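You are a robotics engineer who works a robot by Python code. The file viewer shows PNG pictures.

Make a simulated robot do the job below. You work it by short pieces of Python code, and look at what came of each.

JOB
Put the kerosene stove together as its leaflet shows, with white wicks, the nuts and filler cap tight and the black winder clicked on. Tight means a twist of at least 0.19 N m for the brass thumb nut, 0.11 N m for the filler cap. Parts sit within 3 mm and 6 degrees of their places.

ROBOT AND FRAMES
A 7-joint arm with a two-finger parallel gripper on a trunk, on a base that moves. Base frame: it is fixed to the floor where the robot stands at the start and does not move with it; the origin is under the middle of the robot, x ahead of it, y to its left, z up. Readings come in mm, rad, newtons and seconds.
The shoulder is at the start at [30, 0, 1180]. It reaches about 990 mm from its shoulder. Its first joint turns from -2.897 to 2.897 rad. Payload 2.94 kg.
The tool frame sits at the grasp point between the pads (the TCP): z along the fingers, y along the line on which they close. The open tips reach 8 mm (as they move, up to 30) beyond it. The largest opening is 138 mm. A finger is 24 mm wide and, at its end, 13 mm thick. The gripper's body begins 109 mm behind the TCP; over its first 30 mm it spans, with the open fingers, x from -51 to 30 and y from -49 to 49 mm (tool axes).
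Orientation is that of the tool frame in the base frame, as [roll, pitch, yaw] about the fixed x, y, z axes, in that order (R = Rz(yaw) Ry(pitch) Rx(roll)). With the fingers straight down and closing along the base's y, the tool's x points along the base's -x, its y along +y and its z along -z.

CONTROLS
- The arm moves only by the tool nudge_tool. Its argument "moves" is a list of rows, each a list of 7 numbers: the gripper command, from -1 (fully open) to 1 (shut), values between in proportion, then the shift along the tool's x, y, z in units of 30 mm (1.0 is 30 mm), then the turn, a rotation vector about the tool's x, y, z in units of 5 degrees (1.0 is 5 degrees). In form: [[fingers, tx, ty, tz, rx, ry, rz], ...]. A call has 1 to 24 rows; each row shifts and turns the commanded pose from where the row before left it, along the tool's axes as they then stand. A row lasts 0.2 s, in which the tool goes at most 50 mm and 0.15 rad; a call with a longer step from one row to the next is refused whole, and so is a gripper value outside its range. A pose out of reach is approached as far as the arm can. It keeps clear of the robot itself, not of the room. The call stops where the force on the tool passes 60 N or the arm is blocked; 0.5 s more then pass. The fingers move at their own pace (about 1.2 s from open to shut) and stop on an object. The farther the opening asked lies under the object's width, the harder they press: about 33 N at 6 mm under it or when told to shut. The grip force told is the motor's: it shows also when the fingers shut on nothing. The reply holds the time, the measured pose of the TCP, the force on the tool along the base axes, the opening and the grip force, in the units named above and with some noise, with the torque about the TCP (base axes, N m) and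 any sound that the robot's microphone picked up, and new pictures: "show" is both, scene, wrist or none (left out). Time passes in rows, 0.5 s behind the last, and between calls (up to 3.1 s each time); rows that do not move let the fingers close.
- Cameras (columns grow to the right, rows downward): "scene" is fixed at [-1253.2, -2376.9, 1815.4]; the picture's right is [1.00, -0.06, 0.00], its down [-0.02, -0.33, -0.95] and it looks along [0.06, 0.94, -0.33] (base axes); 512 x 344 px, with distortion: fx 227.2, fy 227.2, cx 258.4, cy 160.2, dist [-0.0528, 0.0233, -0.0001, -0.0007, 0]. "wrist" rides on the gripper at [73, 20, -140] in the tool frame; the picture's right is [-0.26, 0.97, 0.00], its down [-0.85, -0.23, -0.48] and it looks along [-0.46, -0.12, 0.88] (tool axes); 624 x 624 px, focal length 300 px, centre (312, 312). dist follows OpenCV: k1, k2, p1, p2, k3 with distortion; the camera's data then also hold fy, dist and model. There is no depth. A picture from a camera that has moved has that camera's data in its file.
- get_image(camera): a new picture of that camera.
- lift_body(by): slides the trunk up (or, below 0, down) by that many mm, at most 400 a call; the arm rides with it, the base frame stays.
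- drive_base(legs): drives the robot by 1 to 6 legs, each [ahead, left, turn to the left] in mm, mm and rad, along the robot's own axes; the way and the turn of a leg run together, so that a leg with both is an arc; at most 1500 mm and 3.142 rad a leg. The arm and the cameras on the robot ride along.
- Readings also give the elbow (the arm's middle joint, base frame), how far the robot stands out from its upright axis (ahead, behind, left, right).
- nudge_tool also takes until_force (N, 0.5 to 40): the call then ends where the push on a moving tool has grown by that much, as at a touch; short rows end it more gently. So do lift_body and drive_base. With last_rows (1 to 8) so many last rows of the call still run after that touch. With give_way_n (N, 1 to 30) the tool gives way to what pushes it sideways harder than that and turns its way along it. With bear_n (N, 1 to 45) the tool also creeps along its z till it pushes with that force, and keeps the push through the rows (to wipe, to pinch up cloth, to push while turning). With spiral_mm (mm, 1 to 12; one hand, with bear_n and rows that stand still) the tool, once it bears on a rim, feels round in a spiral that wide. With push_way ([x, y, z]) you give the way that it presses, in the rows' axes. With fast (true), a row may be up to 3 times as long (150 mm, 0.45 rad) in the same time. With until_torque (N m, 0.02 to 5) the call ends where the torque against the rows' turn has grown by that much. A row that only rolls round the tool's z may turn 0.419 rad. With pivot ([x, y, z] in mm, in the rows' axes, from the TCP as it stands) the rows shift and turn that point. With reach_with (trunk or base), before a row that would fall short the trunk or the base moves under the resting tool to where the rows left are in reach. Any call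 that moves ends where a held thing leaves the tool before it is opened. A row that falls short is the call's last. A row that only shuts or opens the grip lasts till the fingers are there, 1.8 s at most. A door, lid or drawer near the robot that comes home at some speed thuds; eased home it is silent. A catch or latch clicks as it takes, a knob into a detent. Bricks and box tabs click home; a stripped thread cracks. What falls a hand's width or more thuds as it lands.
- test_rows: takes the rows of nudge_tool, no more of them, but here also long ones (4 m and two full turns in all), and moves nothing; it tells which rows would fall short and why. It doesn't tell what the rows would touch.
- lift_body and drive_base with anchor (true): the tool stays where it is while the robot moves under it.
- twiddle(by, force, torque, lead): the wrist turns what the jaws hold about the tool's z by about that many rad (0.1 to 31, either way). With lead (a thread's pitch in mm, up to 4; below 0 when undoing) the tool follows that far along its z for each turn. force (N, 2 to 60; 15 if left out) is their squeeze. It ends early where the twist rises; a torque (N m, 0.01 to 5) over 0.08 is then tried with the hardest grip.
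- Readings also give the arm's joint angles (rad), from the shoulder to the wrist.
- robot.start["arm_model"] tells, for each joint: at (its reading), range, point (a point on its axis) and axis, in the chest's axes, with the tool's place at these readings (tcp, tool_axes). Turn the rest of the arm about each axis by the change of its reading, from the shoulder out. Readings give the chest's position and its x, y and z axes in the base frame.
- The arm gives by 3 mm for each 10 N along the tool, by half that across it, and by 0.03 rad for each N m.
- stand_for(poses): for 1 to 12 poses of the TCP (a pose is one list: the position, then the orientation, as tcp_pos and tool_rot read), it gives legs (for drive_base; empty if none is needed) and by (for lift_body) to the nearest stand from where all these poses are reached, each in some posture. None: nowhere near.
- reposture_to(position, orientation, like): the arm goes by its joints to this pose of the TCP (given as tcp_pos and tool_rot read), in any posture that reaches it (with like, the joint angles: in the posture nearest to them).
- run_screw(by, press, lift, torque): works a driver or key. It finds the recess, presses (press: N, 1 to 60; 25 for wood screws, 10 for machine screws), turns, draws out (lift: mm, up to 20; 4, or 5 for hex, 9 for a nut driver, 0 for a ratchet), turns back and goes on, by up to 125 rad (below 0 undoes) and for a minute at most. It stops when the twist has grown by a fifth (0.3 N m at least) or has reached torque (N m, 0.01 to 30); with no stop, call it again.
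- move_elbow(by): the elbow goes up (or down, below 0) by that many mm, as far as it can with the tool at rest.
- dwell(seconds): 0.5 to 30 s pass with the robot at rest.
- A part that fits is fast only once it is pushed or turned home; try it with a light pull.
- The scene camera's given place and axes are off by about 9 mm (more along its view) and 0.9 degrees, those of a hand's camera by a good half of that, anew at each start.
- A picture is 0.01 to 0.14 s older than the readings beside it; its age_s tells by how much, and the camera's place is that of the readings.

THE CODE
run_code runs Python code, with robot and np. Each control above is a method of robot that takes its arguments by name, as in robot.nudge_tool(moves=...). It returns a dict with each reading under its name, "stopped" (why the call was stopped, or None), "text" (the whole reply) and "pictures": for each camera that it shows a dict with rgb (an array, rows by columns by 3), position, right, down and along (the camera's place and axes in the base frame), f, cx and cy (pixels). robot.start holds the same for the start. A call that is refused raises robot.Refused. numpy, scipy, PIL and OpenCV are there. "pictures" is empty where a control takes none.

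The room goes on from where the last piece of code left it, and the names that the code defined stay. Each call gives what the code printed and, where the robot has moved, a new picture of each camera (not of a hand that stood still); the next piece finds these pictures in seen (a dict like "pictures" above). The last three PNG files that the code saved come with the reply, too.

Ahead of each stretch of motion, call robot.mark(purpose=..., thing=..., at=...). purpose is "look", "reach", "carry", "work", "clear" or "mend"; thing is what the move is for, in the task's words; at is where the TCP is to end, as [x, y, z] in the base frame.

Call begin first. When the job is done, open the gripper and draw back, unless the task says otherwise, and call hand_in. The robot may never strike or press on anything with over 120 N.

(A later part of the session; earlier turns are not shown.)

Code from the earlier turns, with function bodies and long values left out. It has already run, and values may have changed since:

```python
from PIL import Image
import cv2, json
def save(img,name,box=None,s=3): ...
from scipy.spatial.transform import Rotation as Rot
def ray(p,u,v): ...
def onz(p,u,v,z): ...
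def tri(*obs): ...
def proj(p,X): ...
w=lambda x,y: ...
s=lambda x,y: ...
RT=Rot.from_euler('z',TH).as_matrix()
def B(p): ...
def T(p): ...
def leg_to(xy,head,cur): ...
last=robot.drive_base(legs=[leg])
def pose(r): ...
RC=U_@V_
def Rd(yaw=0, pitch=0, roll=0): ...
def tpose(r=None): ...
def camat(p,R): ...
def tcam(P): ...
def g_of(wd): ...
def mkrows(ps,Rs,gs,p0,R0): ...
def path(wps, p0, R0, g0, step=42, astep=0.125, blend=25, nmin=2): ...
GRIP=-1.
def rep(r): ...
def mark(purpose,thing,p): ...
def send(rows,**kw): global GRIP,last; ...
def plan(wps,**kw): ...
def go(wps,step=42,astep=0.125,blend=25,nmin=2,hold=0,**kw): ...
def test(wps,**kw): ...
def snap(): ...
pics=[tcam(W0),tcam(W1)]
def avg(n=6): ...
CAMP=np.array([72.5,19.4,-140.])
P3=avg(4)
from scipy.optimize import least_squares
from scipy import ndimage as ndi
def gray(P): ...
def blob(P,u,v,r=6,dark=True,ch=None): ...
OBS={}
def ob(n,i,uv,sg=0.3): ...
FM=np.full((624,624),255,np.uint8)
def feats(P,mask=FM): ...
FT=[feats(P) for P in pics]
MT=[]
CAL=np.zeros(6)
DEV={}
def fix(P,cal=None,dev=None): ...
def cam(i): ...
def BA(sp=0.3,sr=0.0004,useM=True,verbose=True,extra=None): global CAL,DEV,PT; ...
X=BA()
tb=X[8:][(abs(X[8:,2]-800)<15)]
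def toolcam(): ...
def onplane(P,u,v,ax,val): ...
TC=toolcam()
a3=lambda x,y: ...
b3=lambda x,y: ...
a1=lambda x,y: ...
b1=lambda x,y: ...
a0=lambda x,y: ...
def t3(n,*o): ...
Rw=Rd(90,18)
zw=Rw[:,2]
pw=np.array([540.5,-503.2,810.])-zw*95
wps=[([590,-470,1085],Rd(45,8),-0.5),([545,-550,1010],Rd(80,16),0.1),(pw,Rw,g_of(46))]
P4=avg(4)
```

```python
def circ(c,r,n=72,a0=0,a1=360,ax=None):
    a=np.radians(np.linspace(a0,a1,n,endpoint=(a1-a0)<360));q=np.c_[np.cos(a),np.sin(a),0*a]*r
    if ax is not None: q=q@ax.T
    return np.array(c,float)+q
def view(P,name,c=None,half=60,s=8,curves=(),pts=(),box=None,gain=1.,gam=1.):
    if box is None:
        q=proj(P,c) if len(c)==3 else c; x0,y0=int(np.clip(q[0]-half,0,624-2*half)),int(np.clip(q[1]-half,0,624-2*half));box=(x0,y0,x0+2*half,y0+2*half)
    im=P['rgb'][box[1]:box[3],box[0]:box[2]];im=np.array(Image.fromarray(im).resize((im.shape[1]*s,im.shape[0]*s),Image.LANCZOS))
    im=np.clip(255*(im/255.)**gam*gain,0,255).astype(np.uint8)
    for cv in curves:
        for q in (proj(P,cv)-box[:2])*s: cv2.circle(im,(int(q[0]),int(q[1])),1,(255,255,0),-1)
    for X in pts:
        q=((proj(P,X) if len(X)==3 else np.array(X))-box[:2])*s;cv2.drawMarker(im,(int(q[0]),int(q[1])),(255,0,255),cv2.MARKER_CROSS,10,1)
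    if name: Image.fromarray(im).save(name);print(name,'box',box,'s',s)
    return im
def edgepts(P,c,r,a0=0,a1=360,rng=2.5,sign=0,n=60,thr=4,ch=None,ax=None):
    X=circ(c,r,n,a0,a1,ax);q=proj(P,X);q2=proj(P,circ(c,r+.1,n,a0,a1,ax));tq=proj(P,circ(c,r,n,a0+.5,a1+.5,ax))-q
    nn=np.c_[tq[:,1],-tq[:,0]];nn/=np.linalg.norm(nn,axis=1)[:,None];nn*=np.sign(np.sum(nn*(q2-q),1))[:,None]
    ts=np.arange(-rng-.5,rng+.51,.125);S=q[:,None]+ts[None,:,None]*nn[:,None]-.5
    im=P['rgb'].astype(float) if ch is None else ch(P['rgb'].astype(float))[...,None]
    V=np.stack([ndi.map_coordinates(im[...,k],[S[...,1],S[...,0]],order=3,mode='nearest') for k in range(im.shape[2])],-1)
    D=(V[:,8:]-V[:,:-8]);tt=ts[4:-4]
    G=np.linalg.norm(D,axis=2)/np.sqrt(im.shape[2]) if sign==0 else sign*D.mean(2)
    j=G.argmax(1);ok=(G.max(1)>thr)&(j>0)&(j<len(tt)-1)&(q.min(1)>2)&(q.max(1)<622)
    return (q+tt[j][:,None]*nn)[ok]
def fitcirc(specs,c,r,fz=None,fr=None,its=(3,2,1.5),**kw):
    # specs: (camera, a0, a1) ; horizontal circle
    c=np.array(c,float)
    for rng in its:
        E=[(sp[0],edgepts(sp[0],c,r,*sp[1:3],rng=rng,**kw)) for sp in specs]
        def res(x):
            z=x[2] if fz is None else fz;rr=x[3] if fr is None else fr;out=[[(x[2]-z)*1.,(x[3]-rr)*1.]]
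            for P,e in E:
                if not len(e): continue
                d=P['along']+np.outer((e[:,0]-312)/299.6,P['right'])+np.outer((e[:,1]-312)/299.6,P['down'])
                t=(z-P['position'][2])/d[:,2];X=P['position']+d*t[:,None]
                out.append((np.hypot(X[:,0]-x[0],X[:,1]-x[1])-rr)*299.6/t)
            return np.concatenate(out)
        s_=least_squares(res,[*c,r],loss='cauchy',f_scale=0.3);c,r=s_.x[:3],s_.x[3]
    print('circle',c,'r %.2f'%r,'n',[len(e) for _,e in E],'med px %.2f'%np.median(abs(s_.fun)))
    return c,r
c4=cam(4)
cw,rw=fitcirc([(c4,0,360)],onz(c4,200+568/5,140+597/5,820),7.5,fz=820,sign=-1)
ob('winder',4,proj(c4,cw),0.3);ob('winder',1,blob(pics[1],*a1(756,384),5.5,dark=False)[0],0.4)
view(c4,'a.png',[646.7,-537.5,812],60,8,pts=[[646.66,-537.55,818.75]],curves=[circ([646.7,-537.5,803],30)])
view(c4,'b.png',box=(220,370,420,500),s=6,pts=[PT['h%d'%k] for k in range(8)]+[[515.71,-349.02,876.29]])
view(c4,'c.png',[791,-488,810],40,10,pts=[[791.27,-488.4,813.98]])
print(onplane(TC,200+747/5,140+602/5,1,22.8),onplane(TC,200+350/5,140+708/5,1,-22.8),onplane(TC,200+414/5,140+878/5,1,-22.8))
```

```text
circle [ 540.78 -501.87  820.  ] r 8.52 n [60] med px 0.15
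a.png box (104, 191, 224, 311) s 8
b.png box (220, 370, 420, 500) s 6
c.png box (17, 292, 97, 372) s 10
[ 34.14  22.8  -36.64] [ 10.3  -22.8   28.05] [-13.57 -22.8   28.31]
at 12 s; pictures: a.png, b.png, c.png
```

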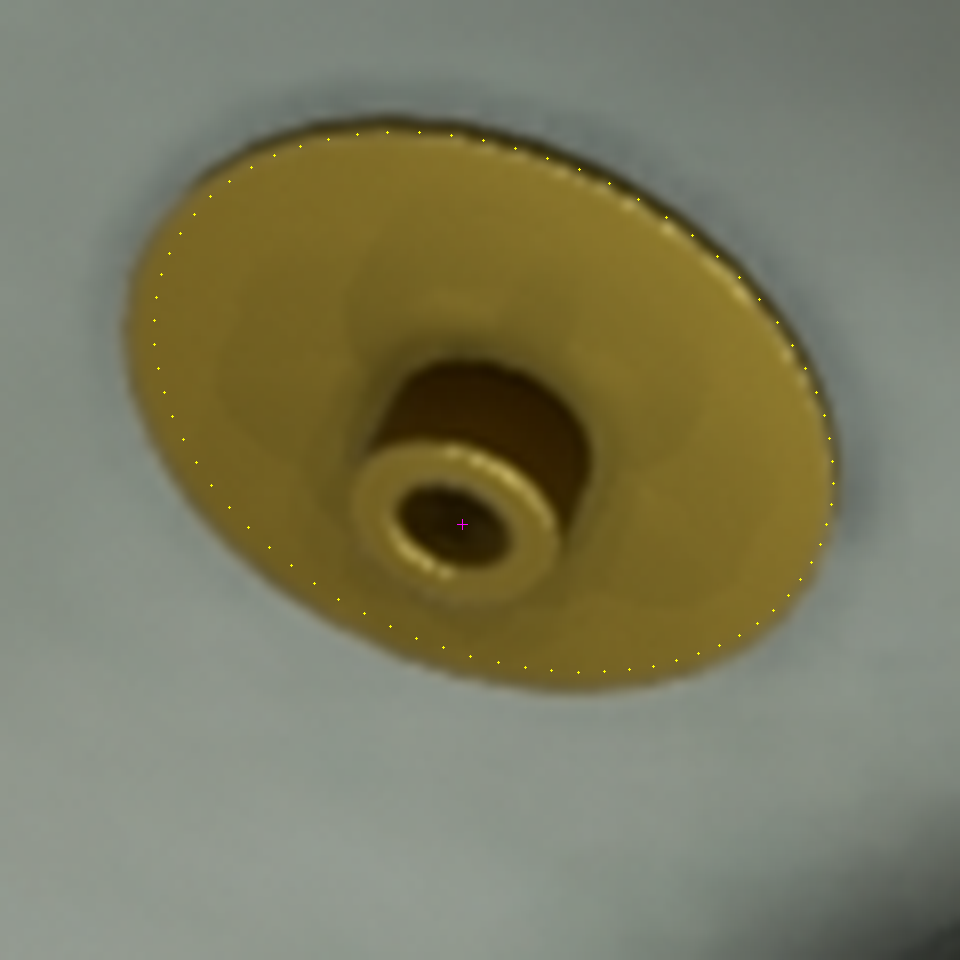

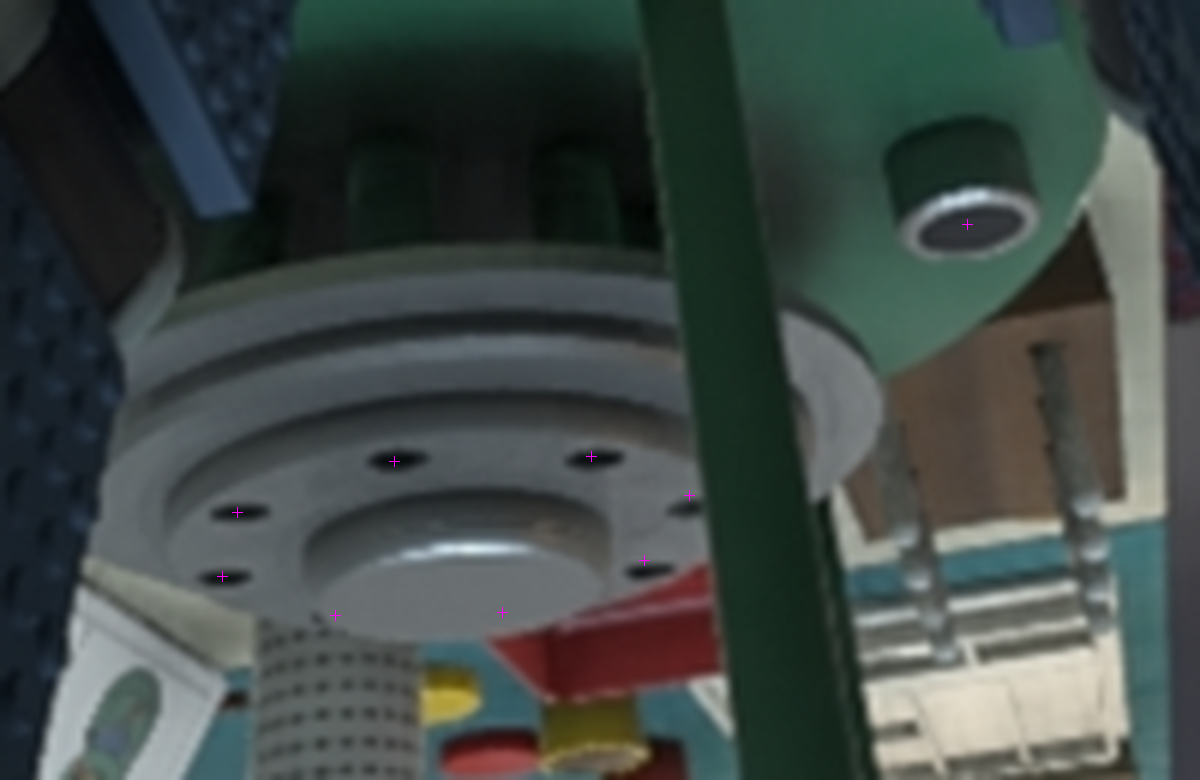

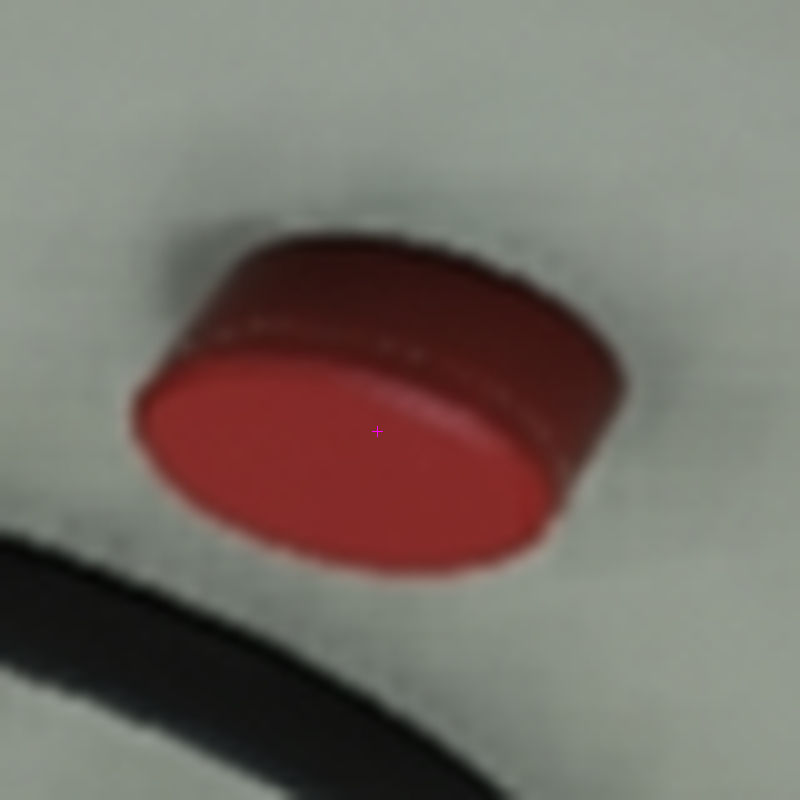

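```python
v4=lambda x,y:(220+x/6,370+y/6)
for k,xy in {0:None,1:(648,571),4:(224,578),5:(239,513),6:(398,461),7:(595,458)}.items():
    if xy: ob('h%d'%k,4,v4(*xy),0.25)
for k in (0,1,7): OBS['h%d'%k]=[(i,u,v,0.6 if i<4 else s) for i,u,v,s in OBS['h%d'%k]]
for i,uv in ((3,a3(358,151)),(1,b1(363,425)),(0,a0(474,679)),(4,v4(969,227))): ob('filler',i,uv,0.3)
for i,uv in ((3,a3(62,821)),(1,a1(746,661)),(0,a0(377,877)),(4,(104+455/8,191+522/8))): ob('spreader',i,uv,0.35)
for i,uv in ((3,a3(848,108)),(1,b1(1008,502)),(0,a0(759,751))): ob('postL',i,uv,0.5)
for i,uv in ((3,a3(258,767)),(1,b1(171,869)),(0,a0(490,859))): ob('spindle',i,uv,0.5)
X=BA();TC=toolcam()
c0,c1,c3,c4=cam(0),cam(1),cam(3),cam(4)
cw,rw=fitcirc([(c4,0,360)],PT['winder'],8.5,fz=PT['winder'][2],sign=-1)
fitcirc([(c4,40,140)],cw-[0,0,2],11,fz=cw[2]-2,sign=1)
for z in (802,804): fitcirc([(c4,200,340)],[cw[0],cw[1],z],11,fz=z,fr=11,sign=1)
cc,rc=fitcirc([(c4,40,180),(c3,-80,80),(c1,-80,80)],[791.3,-488,818],15,sign=1)
cs_,rs_=fitcirc([(c4,0,360),(c3,0,360),(c1,0,360)],[646.7,-537.5,806],31)
cp,rp=fitcirc([(c3,0,360),(c1,-170,60),(c4,-170,-100)],[606,-347.4,901],70,sign=-1,its=(5,3,2))
view(c4,'a.png',cw,30,14,curves=[circ(cw,rw),circ(cw-[0,0,3],11),circ([cw[0],cw[1],803],11)],gam=0.6)
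print(onplane(TC,200+747/5,140+602/5,0,12),onplane(TC,200+350/5,140+708/5,0,12),onplane(TC,200+414/5,140+878/5,0,-12))
print(onplane(TC,430+155/8,230+160/8,0,12),onplane(TC,430+178/8,230+512/8,0,-12),onplane(TC,90+745/8,300+145/8,0,12),onplane(TC,90+900/8,300+420/8,0,-12))
```

```text
cal mrad/mm [-3.19 -5.97  3.8   1.01 -0.59  6.24] +- [0.96 0.95 1.02 0.52 0.91 0.96] median px 0.12406519542069158
 dev 0 [ 0.17 -0.36 -0.27 -0.03 -0.02  0.16]
 dev 1 [-0.08  0.42  0.28 -0.17  0.37  0.06]
 dev 2 [ 0.32 -0.07 -0.31  0.04  0.03  0.07]
 dev 3 [-0.39 -0.1   0.47  0.16 -0.35 -0.26]
 dev 4 [ 0.    0.05 -0.06  0.   -0.03 -0.04]
h0 [ 567.92 -344.92  909.58] [0.25 0.6  0.67]
h1 [ 580.96 -318.52  911.3 ] [0.32 1.09 0.48 0.09]
h2 [ 608.74 -309.68  911.58] [0.15 0.18 0.22]
h3 [ 634.73 -322.63  911.54] [0.13 0.18 0.16]
h4 [ 643.98 -350.21  911.49] [0.09 0.13 0.14 0.02]
h5 [ 630.98 -376.25  911.45] [0.12 0.21 0.12 0.04]
h6 [ 603.31 -385.39  911.52] [0.02 0.3  0.17 0.23]
h7 [ 577.05 -372.64  911.21] [0.23 0.36 0.34 0.05]
winder [ 540.94 -501.45  819.17] [0.08 0.35]
filler [ 515.65 -349.11  876.63] [0.27 0.43 0.17 0.11]
spreader [ 647.06 -537.92  818.42] [0.62 0.38 0.21 0.42]
postL [ 559.36 -252.88 1006.93] [0.18 0.68 0.73]
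spindle [ 639.42 -433.94  882.7 ] [0.42 0.15 0.52]
circle [ 541.   -501.44  819.17] r 8.55 n [60] med px 0.14
circle [ 541.3  -500.91  817.17] r 11.30 n [60] med px 0.01
circle [ 540.85 -503.53  802.  ] r 11.00 n [60] med px 0.13
circle [ 540.67 -504.73  804.  ] r 11.00 n [60] med px 0.13
circle [ 791.4  -488.25  818.79] r 14.98 n [42, 57, 60] med px 0.14
circle [ 647.15 -538.12  805.26] r 31.19 n [57, 60, 60] med px 0.15
circle [ 605.95 -347.64  899.15] r 70.34 n [60, 53, 47] med px 0.13
a.png box (283, 229, 343, 289) s 14
[12.   24.46 24.42] [ 12.   -21.8   23.75] [-12.   -22.21  25.51]
[12.   70.23  3.66] [-12.    70.5    4.08] [ 12.   -67.84   3.32] [-12.   -68.49   4.47]
at 12 s; pictures: a.png
```

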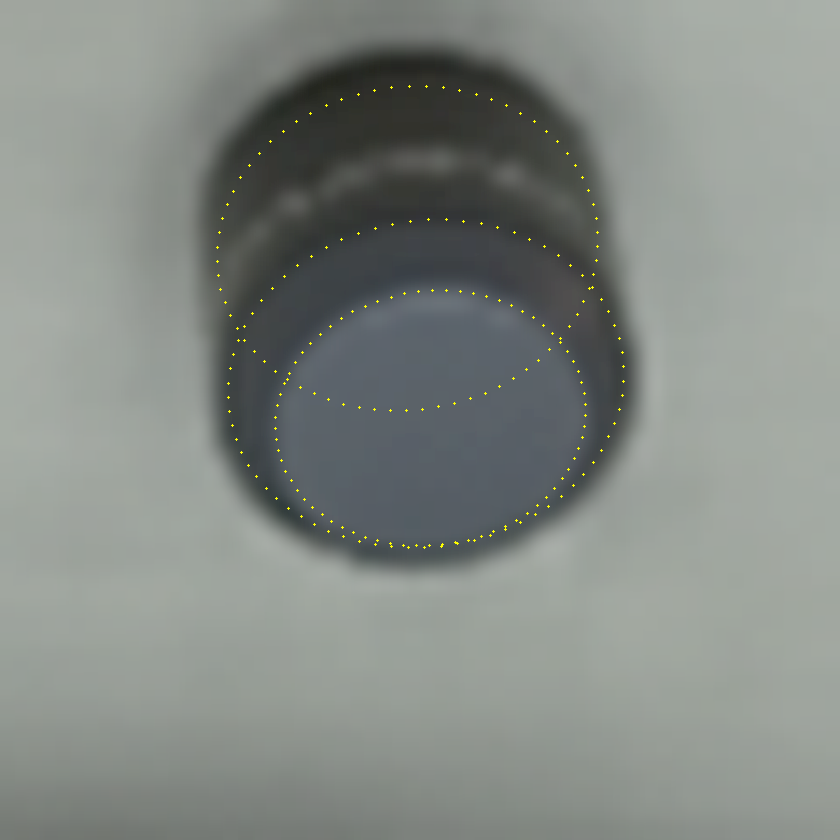

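```python
FOBS=[(138,(430+155/8,230+160/8),1,1),(138,(430+178/8,230+512/8),-1,1),(138,(90+745/8,300+145/8),1,-1),(138,(90+900/8,300+420/8),-1,-1),
      (45.6,(200+747/5,140+602/5),1,1),(45.6,(200+350/5,140+708/5),1,-1),(45.6,(200+414/5,140+878/5),-1,-1)]
C00=camat(np.zeros(3),np.eye(3))
def fing(cal,pt):
    C=fix(C00,cal);out=[]
    for wd in (138,45.6):
        Q=[(onplane(C,*uv,0,12*sx),sy) for w_,uv,sx,sy in FOBS if w_==wd]
        r_=np.mean([q for q,sy in Q if sy>0],0);l_=np.mean([q for q,sy in Q if sy<0],0)
        out+=[(r_[1]+l_[1])/2/0.25,(r_[1]-l_[1]-wd)/1.5]
    return np.array(out)
X=BA(extra=fing,verbose=False);TC=toolcam()
print([onplane(TC,*uv,0,12*sx) for w_,uv,sx,sy in FOBS]);print(PT['winder'],PT['spindle'],PT['filler'])
pg=np.array([*PT['winder'][:2],811.])-zw*23.3
mark('reach','black winder',pg)
go([(pg-zw*14,Rw,g_of(36))],step=30)
go([(pg,Rw,g_of(36))],until_force=4,step=8)
P5=avg(3);view(cam(5),'a.png',PT['winder'],60,8,curves=[circ(PT['winder'],8.5)])
```

```text
cal mrad/mm [-3.47 -5.    3.63 -0.15  0.29  5.95] +- [0.93 0.86 0.99 0.24 0.76 0.93] median px 0.12581406339701762
[array([12.  , 68.77,  2.12]), array([-12.  ,  69.14,   2.76]), array([ 12.  , -68.36,   1.66]), array([-12.  , -69.18,   3.09]), array([12.  , 23.28, 22.68]), array([ 12.  , -22.66,  21.96]), array([-12.  , -23.13,  24.03])]
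[ 541.64 -502.27  821.02] [ 639.87 -434.85  883.58] [ 516.22 -350.1   877.69]
t 13.9 p [ 542.71 -516.02  845.5 ] yaw 90.1 z [  -5  308 -951] F [-0.1  -0.98  0.2 ] M [-0.    0.04  0.06] w 36.2 0.2 q [ 0.35  0.78 -0.23  1.99  0.71  0.68 -2.72] stop: None
   >> joints allow a turn about the tool's z of: [6.109, -1.745]
t 15.0 p [ 540.39 -507.41  834.1 ] yaw 90.1 z [  -5  308 -951] F [0.06 0.31 0.6 ] M [ 0.03 -0.01  0.01] w 36.2 0.1 q [ 0.35  0.8  -0.2   2.    0.72  0.65 -2.73] stop: None
   >> joints allow a turn about the tool's z of: [6.109, -1.745]
a.png box (251, 238, 371, 358) s 8
at 15 s; pictures: scene, wrist, a.png
```

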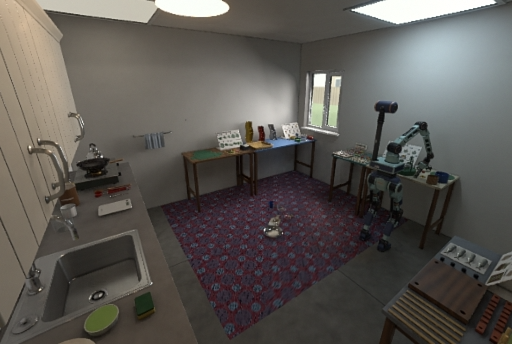

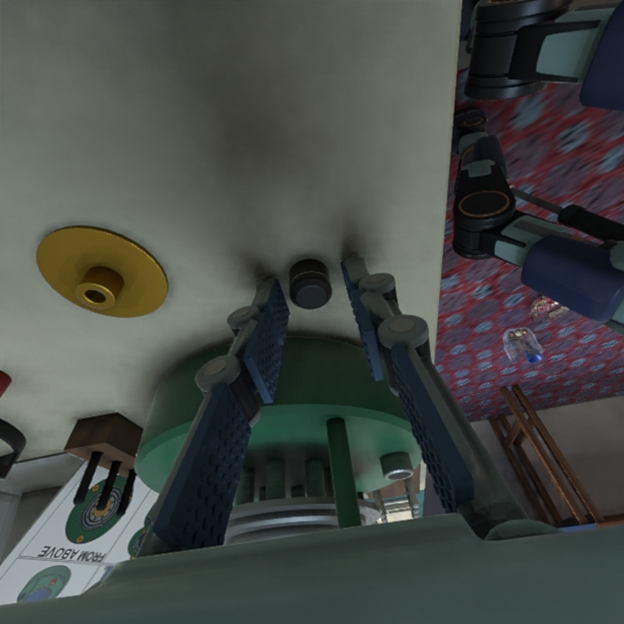

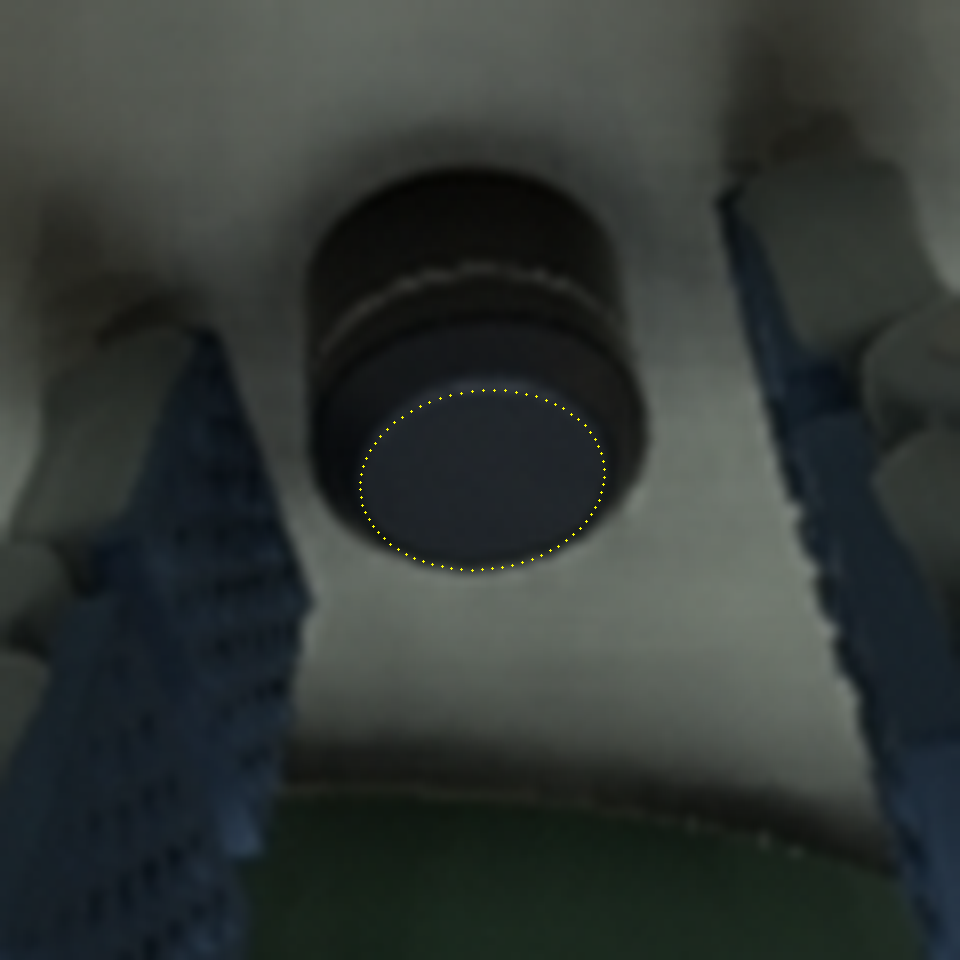

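```python
LOG=[]
CUR=None
def campose(P):
    C=np.stack([P['right'],P['down'],P['along']],1);U_,_,V_=np.linalg.svd(C);R=U_@V_@RC.T
    return P['position']-R@CAMP,R
def sync():
    global CUR,PNOW
    PNOW=tcam(robot.get_image(camera='wrist')['pictures']['wrist']);CUR=campose(PNOW)
    p,R=pose(last);p,R=T(p),RT.T@R
    LOG.append((R.T@(PNOW['position']-p),Rot.from_matrix(R.T@CUR[1]).as_rotvec()))
def tpose(r=None): return CUR
def send(rows,**kw):
    global last,GRIP
    last=robot.nudge_tool(moves=rows,**kw);GRIP=rows[-1][0];sync();rep(last);return last
def grip(wd,n=1): return send([[g_of(wd),0,0,0,0,0,0]]*n)
sync();print(CUR[0],LOG)
ob('winder',5,proj(cam(5),fitcirc([(cam(5),0,360)],PT['winder'],8.5,fz=PT['winder'][2],sign=-1,thr=2)[0]),0.3)
grip(0)
P6=avg(3)
```

```text
[ 539.78 -507.57  834.56] [(array([  71.91,   19.95, -140.8 ]), array([ 0.,  0., -0.]))]
circle [ 541.38 -503.22  821.02] r 8.51 n [60] med px 0.18
t 15.8 p [ 539.78 -507.18  834.85] yaw 89.8 z [   2  304 -953] F [ 0.45 -0.03  0.6 ] M [ 0.02 -0.01 -0.01] w 23.5 32.7 q [ 0.36  0.8  -0.2   2.01  0.73  0.64 -2.74] stop: None
   >> mean force: [-0.05, -0.38, 0.23]
   >> joints allow a turn about the tool's z of: [6.109, -1.745]
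at 16 s; pictures: scene, wrist
```

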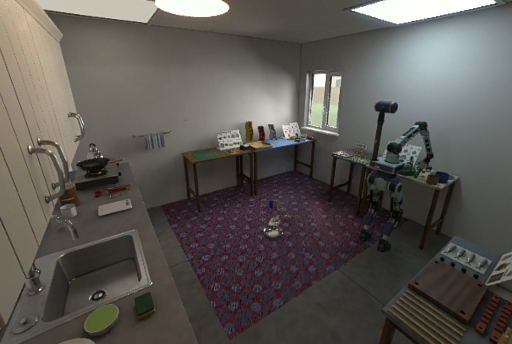

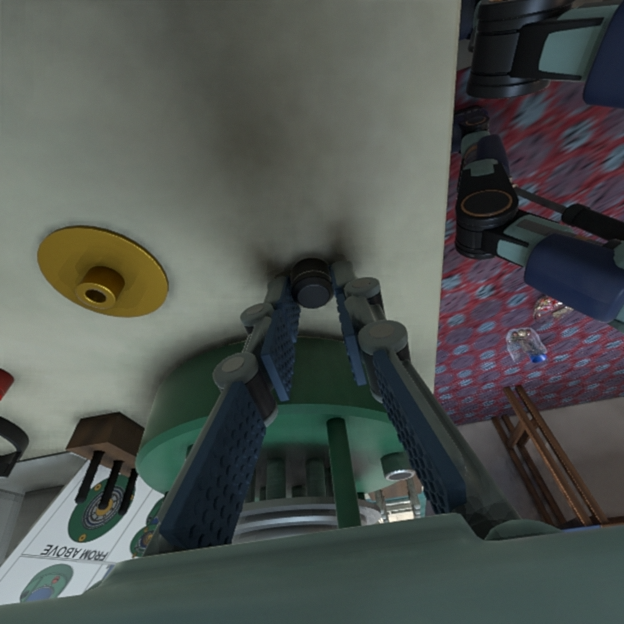

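```python
def cnow(P=None): return fix(P or PNOW)
cw,_=fitcirc([(cam(6),0,360)],PT['winder']-[1,0,0],8.5,fz=820.3,sign=-1,thr=2)
p,R=CUR
H_top=R.T@(cw-p);H_up=R.T@np.array([0,0,1.]);print(H_top,H_up)
def place(Xw,Hpt,Hup,yaw,Rref=None):
    # tool pose that puts held point Hpt at Xw with held axis Hup vertical, at given yaw
    R=Rd(yaw) if Rref is None else Rref
    a=R@Hup;ax=np.cross(a,[0,0,1.]);s_=np.linalg.norm(ax)
    if s_>1e-9: R=Rot.from_rotvec(ax/s_*np.arctan2(s_,a[2])).as_matrix()@R
    return np.array(Xw,float)-R@Hpt,R
H_bot=H_top-18.5*H_up
sp=PT['spindle'].copy()
pA,RA=place([sp[0],sp[1],900],H_bot,H_up,104)
mark('carry','black winder',place([sp[0],sp[1],872],H_bot,H_up,104)[0])
wps=[(p+[3,-4,45],R,1),([600,-490,935],Rd(97,18),1),(pA+[0,-4,8],RA,1),(pA,RA,1)]
test(wps);go(wps,step=36)
P7=avg(4)
view(cam(7),'a.png',sp,50,10,pts=[sp,[sp[0],sp[1],870.5]],curves=[circ(CUR[0]+CUR[1]@H_top,8.5),circ(CUR[0]+CUR[1]@H_bot,12)],gam=0.7)
```

```text
circle [ 540.39 -502.3   820.3 ] r 8.51 n [59] med px 0.19
[-0.23 -0.57 15.35] [-0.3  -0.   -0.95]
every row is in reach
t 17.6 p [ 639.67 -441.15  932.13] yaw 103.8 z [ -70  296 -953] F [-0.35  0.2  -0.2 ] M [ 0.03 -0.01  0.02] w 23.5 32.9 q [ 0.11  0.72 -0.24  1.72  0.53  0.96 -2.48] stop: None
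   >> joints allow a turn about the tool's z of: [5.934, -1.745]
a.png box (257, 211, 357, 311) s 10
at 18 s; pictures: scene, wrist, a.png
```

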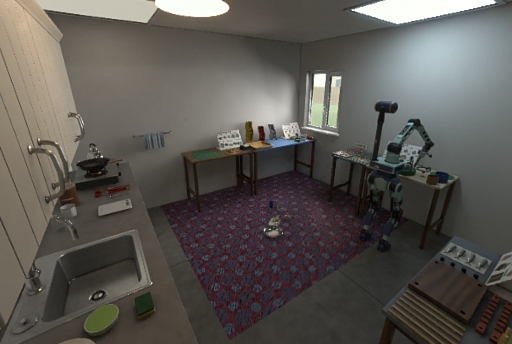

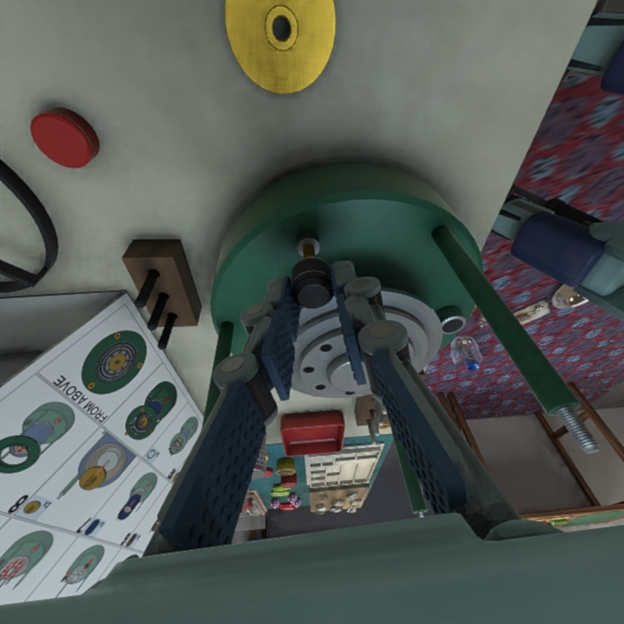

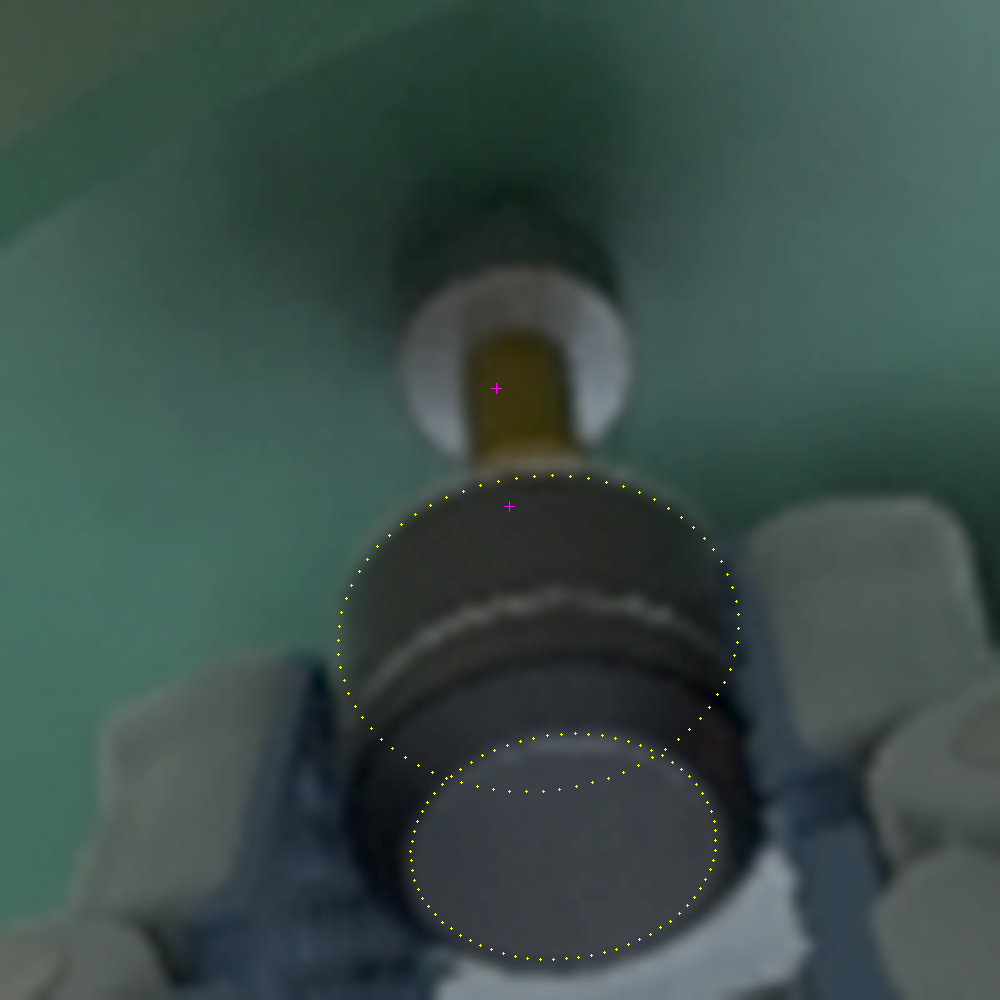

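```python
c7=cam(7)
def cen(i,c,r,a0=0,a1=360,**kw):
    P=cam(i);cc,rr=fitcirc([(P,a0,a1)],c,r,fz=c[2],**kw);return proj(P,cc)
ob('collar',7,cen(7,onz(c7,257+51.7,211+36.5,870.5),7,130,440,sign=-1),0.2)
ob('collar',3,a3(273,754),0.4);ob('collar',1,b1(165,857),0.4)
for i in (3,4,5,6,7): ob('sprdisc',i,cen(i,[647.6,-539,806],31.2,*( (0,180) if i==7 else (0,360))),0.25)
ob('sprdisc',1,cen(1,[647.6,-539,806],31.2),0.25)
for i,a in ((4,(40,180)),(3,(-80,80)),(1,(-80,80)),(7,(-60,120))): ob('cap',i,cen(i,[792,-489,819.7],15,*a,sign=1,fr=15),0.4)
for k in (2,3,4):
    q=proj(c7,PT['h%d'%k]);uv,r_=blob(pics[7],*q,7);print(k,q,uv,r_);ob('h%d'%k,7,uv,0.3)
ob('filler',7,cen(7,PT['filler'],9,sign=1),0.3)
FM2=FM.copy();cv2.fillPoly(FM2,[np.array([[120,560],[230,300],[270,250],[360,250],[440,340],[520,520]])],0)
def addmatch(i,js,mask=None,tol=0.008):
    while len(FT)<=i: FT.append(None)
    if FT[i] is None: FT[i]=feats(pics[i],FM2 if mask is None else mask)
    for j in js:
        if FT[j] is None: FT[j]=feats(pics[j],FM2)
        ms=cv2.BFMatcher().knnMatch(FT[i][1],FT[j][1],k=2);n=0;ci,cj=cam(i),cam(j)
        for a,b in ms:
            if a.distance<0.72*b.distance:
                ua,ub=FT[i][0][a.queryIdx],FT[j][0][a.trainIdx]
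                X,e=tri((ci,*ua),(cj,*ub));dd=np.linalg.norm(X-ci['position'])
                if e[0]/dd<tol and 700<X[2]<1100 and (X-ci['position'])@ci['along']>30 and dd<900: MT.append((i,ua,j,ub,X));n+=1
        print('match',i,j,n)
addmatch(4,[2,3]);addmatch(7,[2,3,4])
X=BA(sp=0.6,sr=0.001,extra=fing)
print(LOG)
```

```text
circle [ 638.55 -436.33  870.5 ] r 7.65 n [56] med px 0.13
circle [ 647.34 -538.5   806.  ] r 31.41 n [60] med px 0.18
circle [ 647.94 -538.02  806.  ] r 31.17 n [57] med px 0.12
circle [ 646.9  -539.38  806.  ] r 30.99 n [56] med px 0.15
circle [ 647.24 -539.19  806.  ] r 31.07 n [55] med px 0.15
circle [ 646.55 -540.28  806.  ] r 30.61 n [60] med px 0.12
circle [ 648.33 -539.27  806.  ] r 30.90 n [60] med px 0.14
circle [ 792.23 -488.32  819.7 ] r 15.00 n [43] med px 0.22
circle [ 791.85 -488.75  819.7 ] r 15.00 n [57] med px 0.13
circle [ 791.69 -489.18  819.7 ] r 15.00 n [60] med px 0.13
circle [ 790.5  -491.04  819.7 ] r 15.00 n [58] med px 0.19
2 [349.44 395.35] [349.68 393.18] 2.6535132513209514
3 [319.78 390.17] [320.54 387.3 ] 3.425872397184427
4 [307.85 372.97] [308.75 369.88] 3.961727592169574
circle [ 516.65 -353.27  877.69] r 8.76 n [60] med px 0.12
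match 4 2 0
match 4 3 1
match 7 2 3
match 7 3 1
match 7 4 0
cal mrad/mm [-4.68 -5.84  2.97 -0.18  0.5   5.28] +- [1.15 1.16 1.28 0.28 1.05 1.28] median px 0.11405299356357686
 dev 0 [ 0.34 -0.55 -0.64 -0.13 -0.03  0.15]
 dev 1 [-0.46  1.12  0.46 -0.01  0.47  0.02]
 dev 2 [ 0.78 -0.43 -0.91  0.16 -0.02 -0.07]
 dev 3 [-0.46 -0.19  0.86 -0.08 -0.48 -0.61]
 dev 4 [-0.69  0.61 -0.42 -0.53 -0.79 -0.54]
 dev 5 [ 0.01 -0.26  0.2   0.06  0.04  0.16]
 dev 6 [ 0.02  0.    0.02 -0.01  0.04  0.01]
 dev 7 [ 0.89 -0.23  0.45  0.55  0.78  0.87]
h0 [ 568.37 -346.53  910.8 ] [0.29 0.67 0.73]
h1 [ 581.5  -320.13  912.58] [0.35 1.22 0.34 0.12]
h2 [ 609.21 -311.23  912.91] [0.17 0.07 0.21 0.34]
h3 [ 635.13 -324.2   912.67] [0.09 0.23 0.02 0.2 ]
h4 [ 644.37 -351.8   912.71] [0.07 0.18 0.07 0.11 0.3 ]
h5 [ 631.44 -377.8   912.76] [0.11 0.17 0.06 0.07]
h6 [ 603.8  -386.96  912.82] [0.03 0.23 0.1  0.2 ]
h7 [ 577.61 -374.25  912.5 ] [0.16 0.45 0.3  0.02]
winder [ 541.63 -503.26  821.66] [0.21 0.49 0.15]
filler [ 516.24 -350.76  877.94] [0.24 0.39 0.28 0.27 0.03]
spreader [ 647.45 -539.28  820.18] [0.52 0.3  0.3  0.22]
postL [ 559.61 -254.46 1008.15] [0.13 0.76 0.65]
spindle [ 639.96 -435.49  884.09] [0.42 0.17 0.45]
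collar [ 639.35 -435.32  871.88] [0.   0.14 0.14]
sprdisc [ 647.55 -539.35  806.75] [0.11 0.15 0.17 0.08 0.15 0.62]
cap [ 792.15 -489.67  820.24] [0.24 0.11 0.15 0.26]
[(array([  71.91,   19.95, -140.8 ]), array([ 0.,  0., -0.])), (array([  72.3 ,   20.26, -140.66]), array([0., 0., 0.])), (array([  71.49,   21.12, -141.25]), array([-0.,  0., -0.]))]
at 18 s; pictures: none, as the robot has not moved
```

```python
CAMP=np.array([72.2,20.0,-140.6]);C00=camat(np.zeros(3),np.eye(3))
X=BA(sp=0.6,sr=0.001,extra=fing,verbose=False);TC=toolcam();sync()
def loc(X,i):
    # world point as seen in the reported frame of picture i
    a,b=cam(i),fix(pics[i]);d=np.array(X)-a['position']
    return b['position']+sum((d@a[k])*b[k] for k in ('right','down','along'))
p,R=CUR
cw,rr=fitcirc([(cnow(pics[7]),0,360)],p+R@H_top,8.5,fr=8.5,sign=-1,thr=2)
print('H_top by size',R.T@(cw-p))
z6=campose(pics[6]);cw6,_=fitcirc([(fix(pics[6]),0,360)],[540.4,-502.3,821],8.5,fz=loc(PT['winder'],5)[2],sign=-1,thr=2);print('H_top by z',z6[1].T@(cw6-z6[0]))
print(loc(PT['collar'],7),loc(PT['spindle'],7),'winder bottom now',p+R@H_bot)
```

```text
cal mrad/mm [-4.98 -5.46  2.65 -0.82  0.74  4.96] +- [1.15 1.16 1.28 0.28 1.05 1.28] median px 0.11336952489752505
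circle [ 639.8  -437.01  919.21] r 8.50 n [59] med px 0.30
H_top by size [-0.17 -0.48 12.92]
circle [ 541.04 -503.35  822.09] r 8.47 n [59] med px 0.18
H_top by z [-0.08 -0.63 12.72]
[ 639.42 -436.34  871.4 ] [ 640.01 -436.54  883.55] winder bottom now [ 639.72 -436.21  898.41]
at 18 s; pictures: none, as the robot has not moved
```

```python
H_top=np.array([-0.12,-0.55,12.8]);H_bot=H_top-18.5*H_up
def held(H): return CUR[0]+CUR[1]@H
tg=np.array([639.5,-436.4,0])
def at(z,H=None,R=None):
    R=CUR[1] if R is None else R
    return np.array([tg[0],tg[1],z])-R@(H_bot if H is None else H)
go([(at(890),RA,1),(at(868),RA,1)],step=6,blend=2,until_force=5)
print(held(H_bot))
P8=avg(3);view(cnow(),'a.png',held(H_bot),50,10,pts=[[tg[0],tg[1],871.4]],curves=[circ(held(H_top),8.5),circ([tg[0],tg[1],871.4],7.6),circ([tg[0],tg[1],861],7.6)],gam=0.7)
```

```text
t 19.1 p [ 641.59 -440.98  914.71] yaw 104.2 z [ -72  296 -953] F [ 0.25 -0.37 -0.2 ] M [0.01 0.03 0.01] w 23.5 32.5 q [ 0.12  0.74 -0.23  1.72  0.53  0.93 -2.5 ] stop: stopped in row 5: the force on the tool changed by as much as was asked; the commanded pose now lies on the row's line, as far along as the tool got
   >> joints allow a turn about the tool's z of: [5.934, -1.745]
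   >> stopped in row 5: the force on the tool changed by as much as was asked; the commanded pose now lies on the row's line, as far along as the tool got
[ 641.2  -436.92  884.06]
a.png box (261, 224, 361, 324) s 10
at 19 s; pictures: scene, wrist, a.png
```

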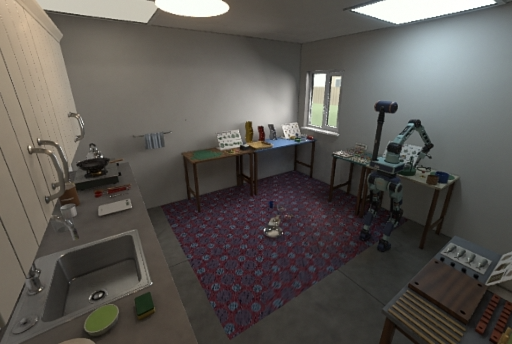

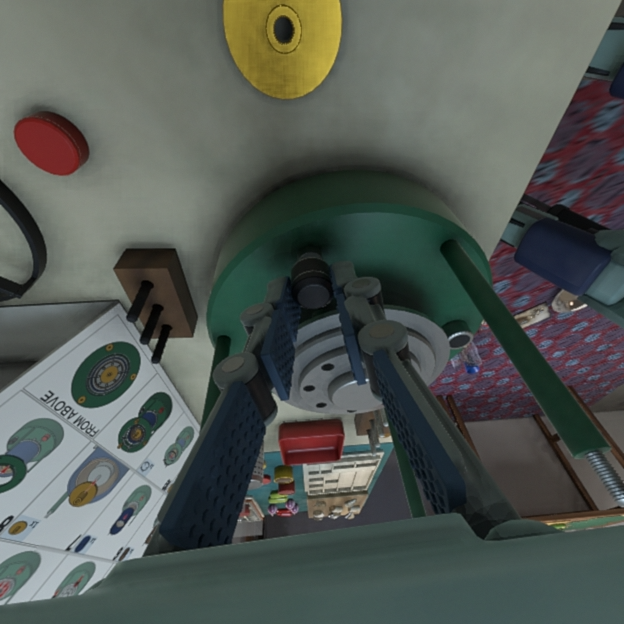

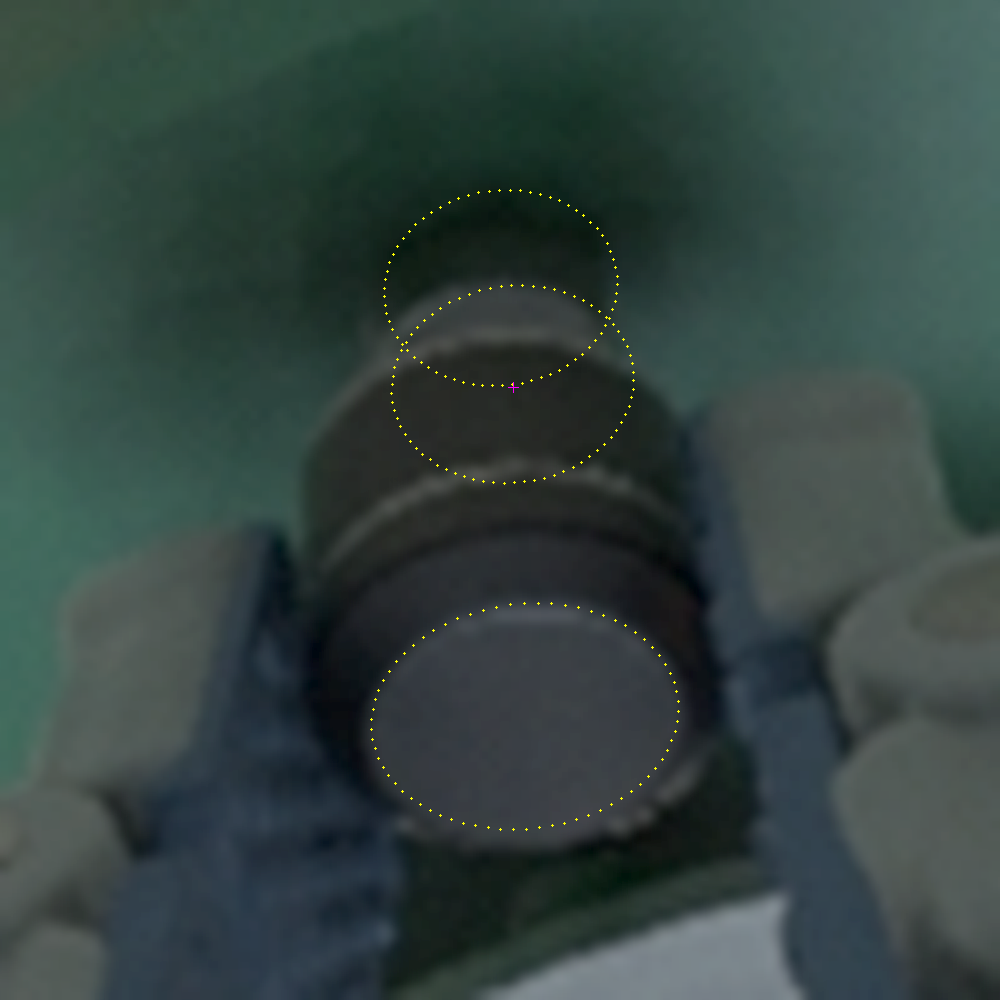

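```python
def down_t(): return [float(x) for x in CUR[1].T@np.array([0,0,-1.])]
mark('work','black winder',at(871.4))
send([[1,0,0,0,0,0,0]]*4,bear_n=22,spiral_mm=3,push_way=down_t())
print(held(H_bot))
P9=avg(3);view(cnow(),'a.png',held(H_bot),50,10,curves=[circ(held(H_top),8.5),circ([tg[0],tg[1],861],7.6)],gam=0.7)
```

```text
t 23.9 p [ 641.61 -437.89  904.05] yaw 104.2 z [ -79  301 -950] F [-2.33  1.57  3.5 ] M [ 0.05 -0.1  -0.03] w 23.5 32.8 q [ 0.13  0.77 -0.21  1.71  0.53  0.92 -2.5 ] stop: stopped in row 4: it sank and bears again, or is held from two sides; the commanded pose is now the measured one
   >> mean force: [-0.34, -0.29, 8.37]
   >> joints allow a turn about the tool's z of: [5.934, -1.745]
   >> the tool went since the first touch: [-1.5, 1.8, -11.9]
   >> heard: snap
   >> stopped in row 4: it sank and bears again, or is held from two sides; the commanded pose is now the measured one
[ 640.97 -433.66  873.42]
a.png box (261, 224, 361, 324) s 10
at 24 s; pictures: scene, wrist, a.png
```

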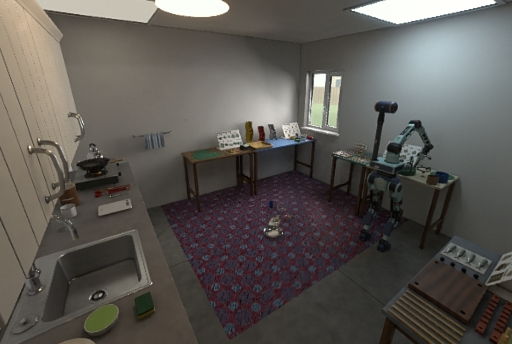

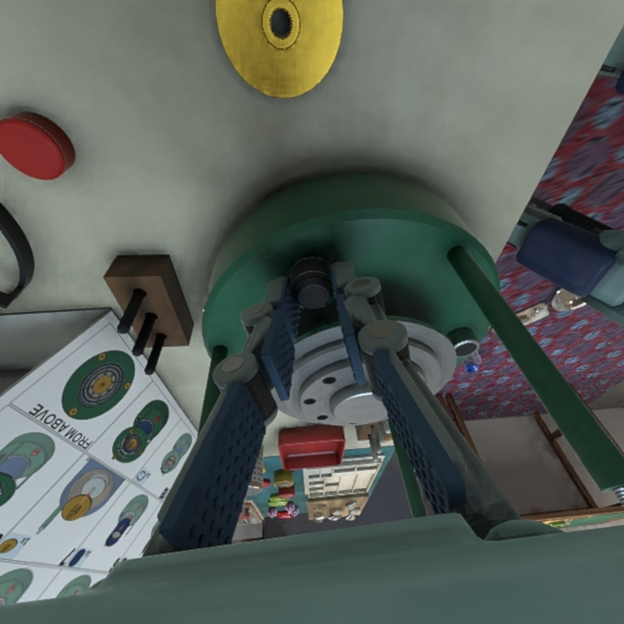

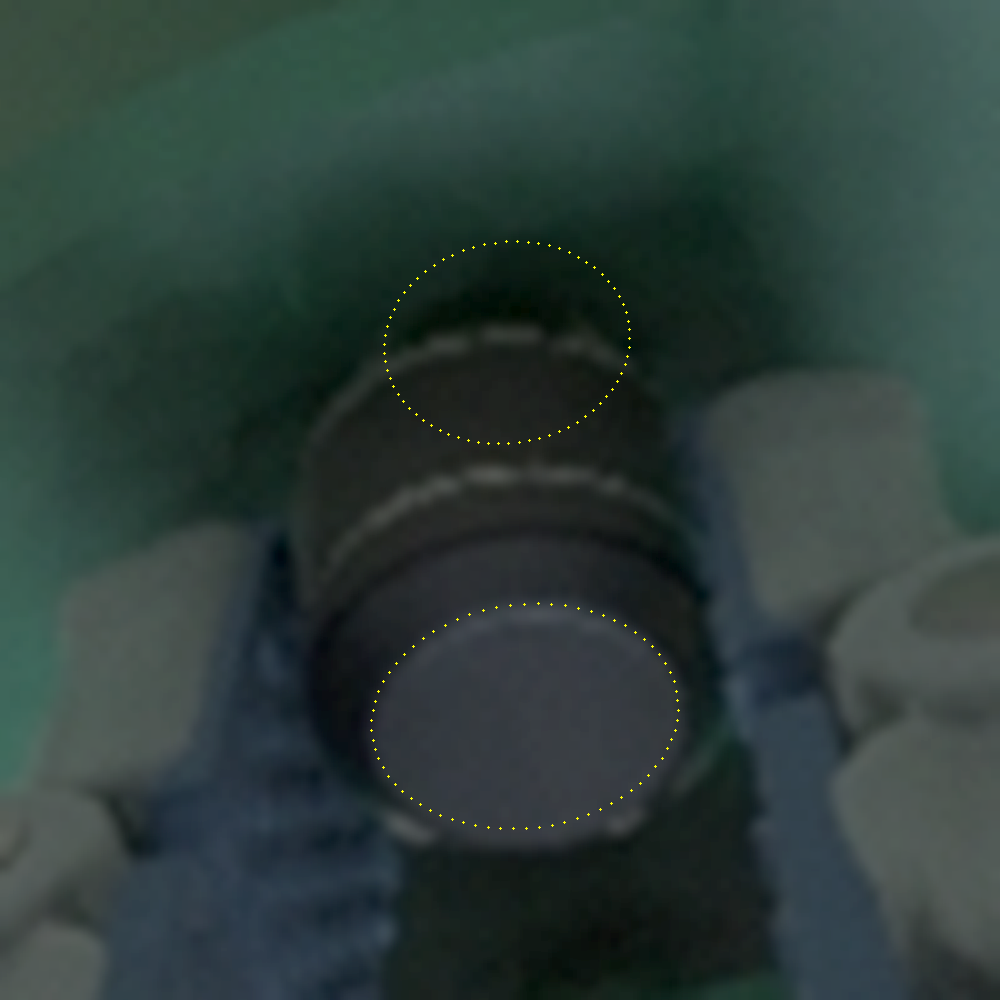

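```python
p,R=CUR
go([(p+[0,0,5],R,1)],step=2,until_force=7)
print(CUR[0]-p)
```

```text
t 25.3 p [ 641.75 -437.83  904.06] yaw 104.2 z [ -78  301 -950] F [-0.98  0.1  -1.8 ] M [ 0.08 -0.02 -0.03] w 23.5 32.9 q [ 0.13  0.77 -0.2   1.72  0.53  0.92 -2.5 ] stop: stopped in row 4: the force on the tool changed by as much as was asked; the commanded pose now lies on the row's line, as far along as the tool got
   >> joints allow a turn about the tool's z of: [5.934, -1.745]
   >> stopped in row 4: the force on the tool changed by as much as was asked; the commanded pose now lies on the row's line, as far along as the tool got
[0.14 0.06 0.01]
at 25 s; pictures: scene, wrist
```

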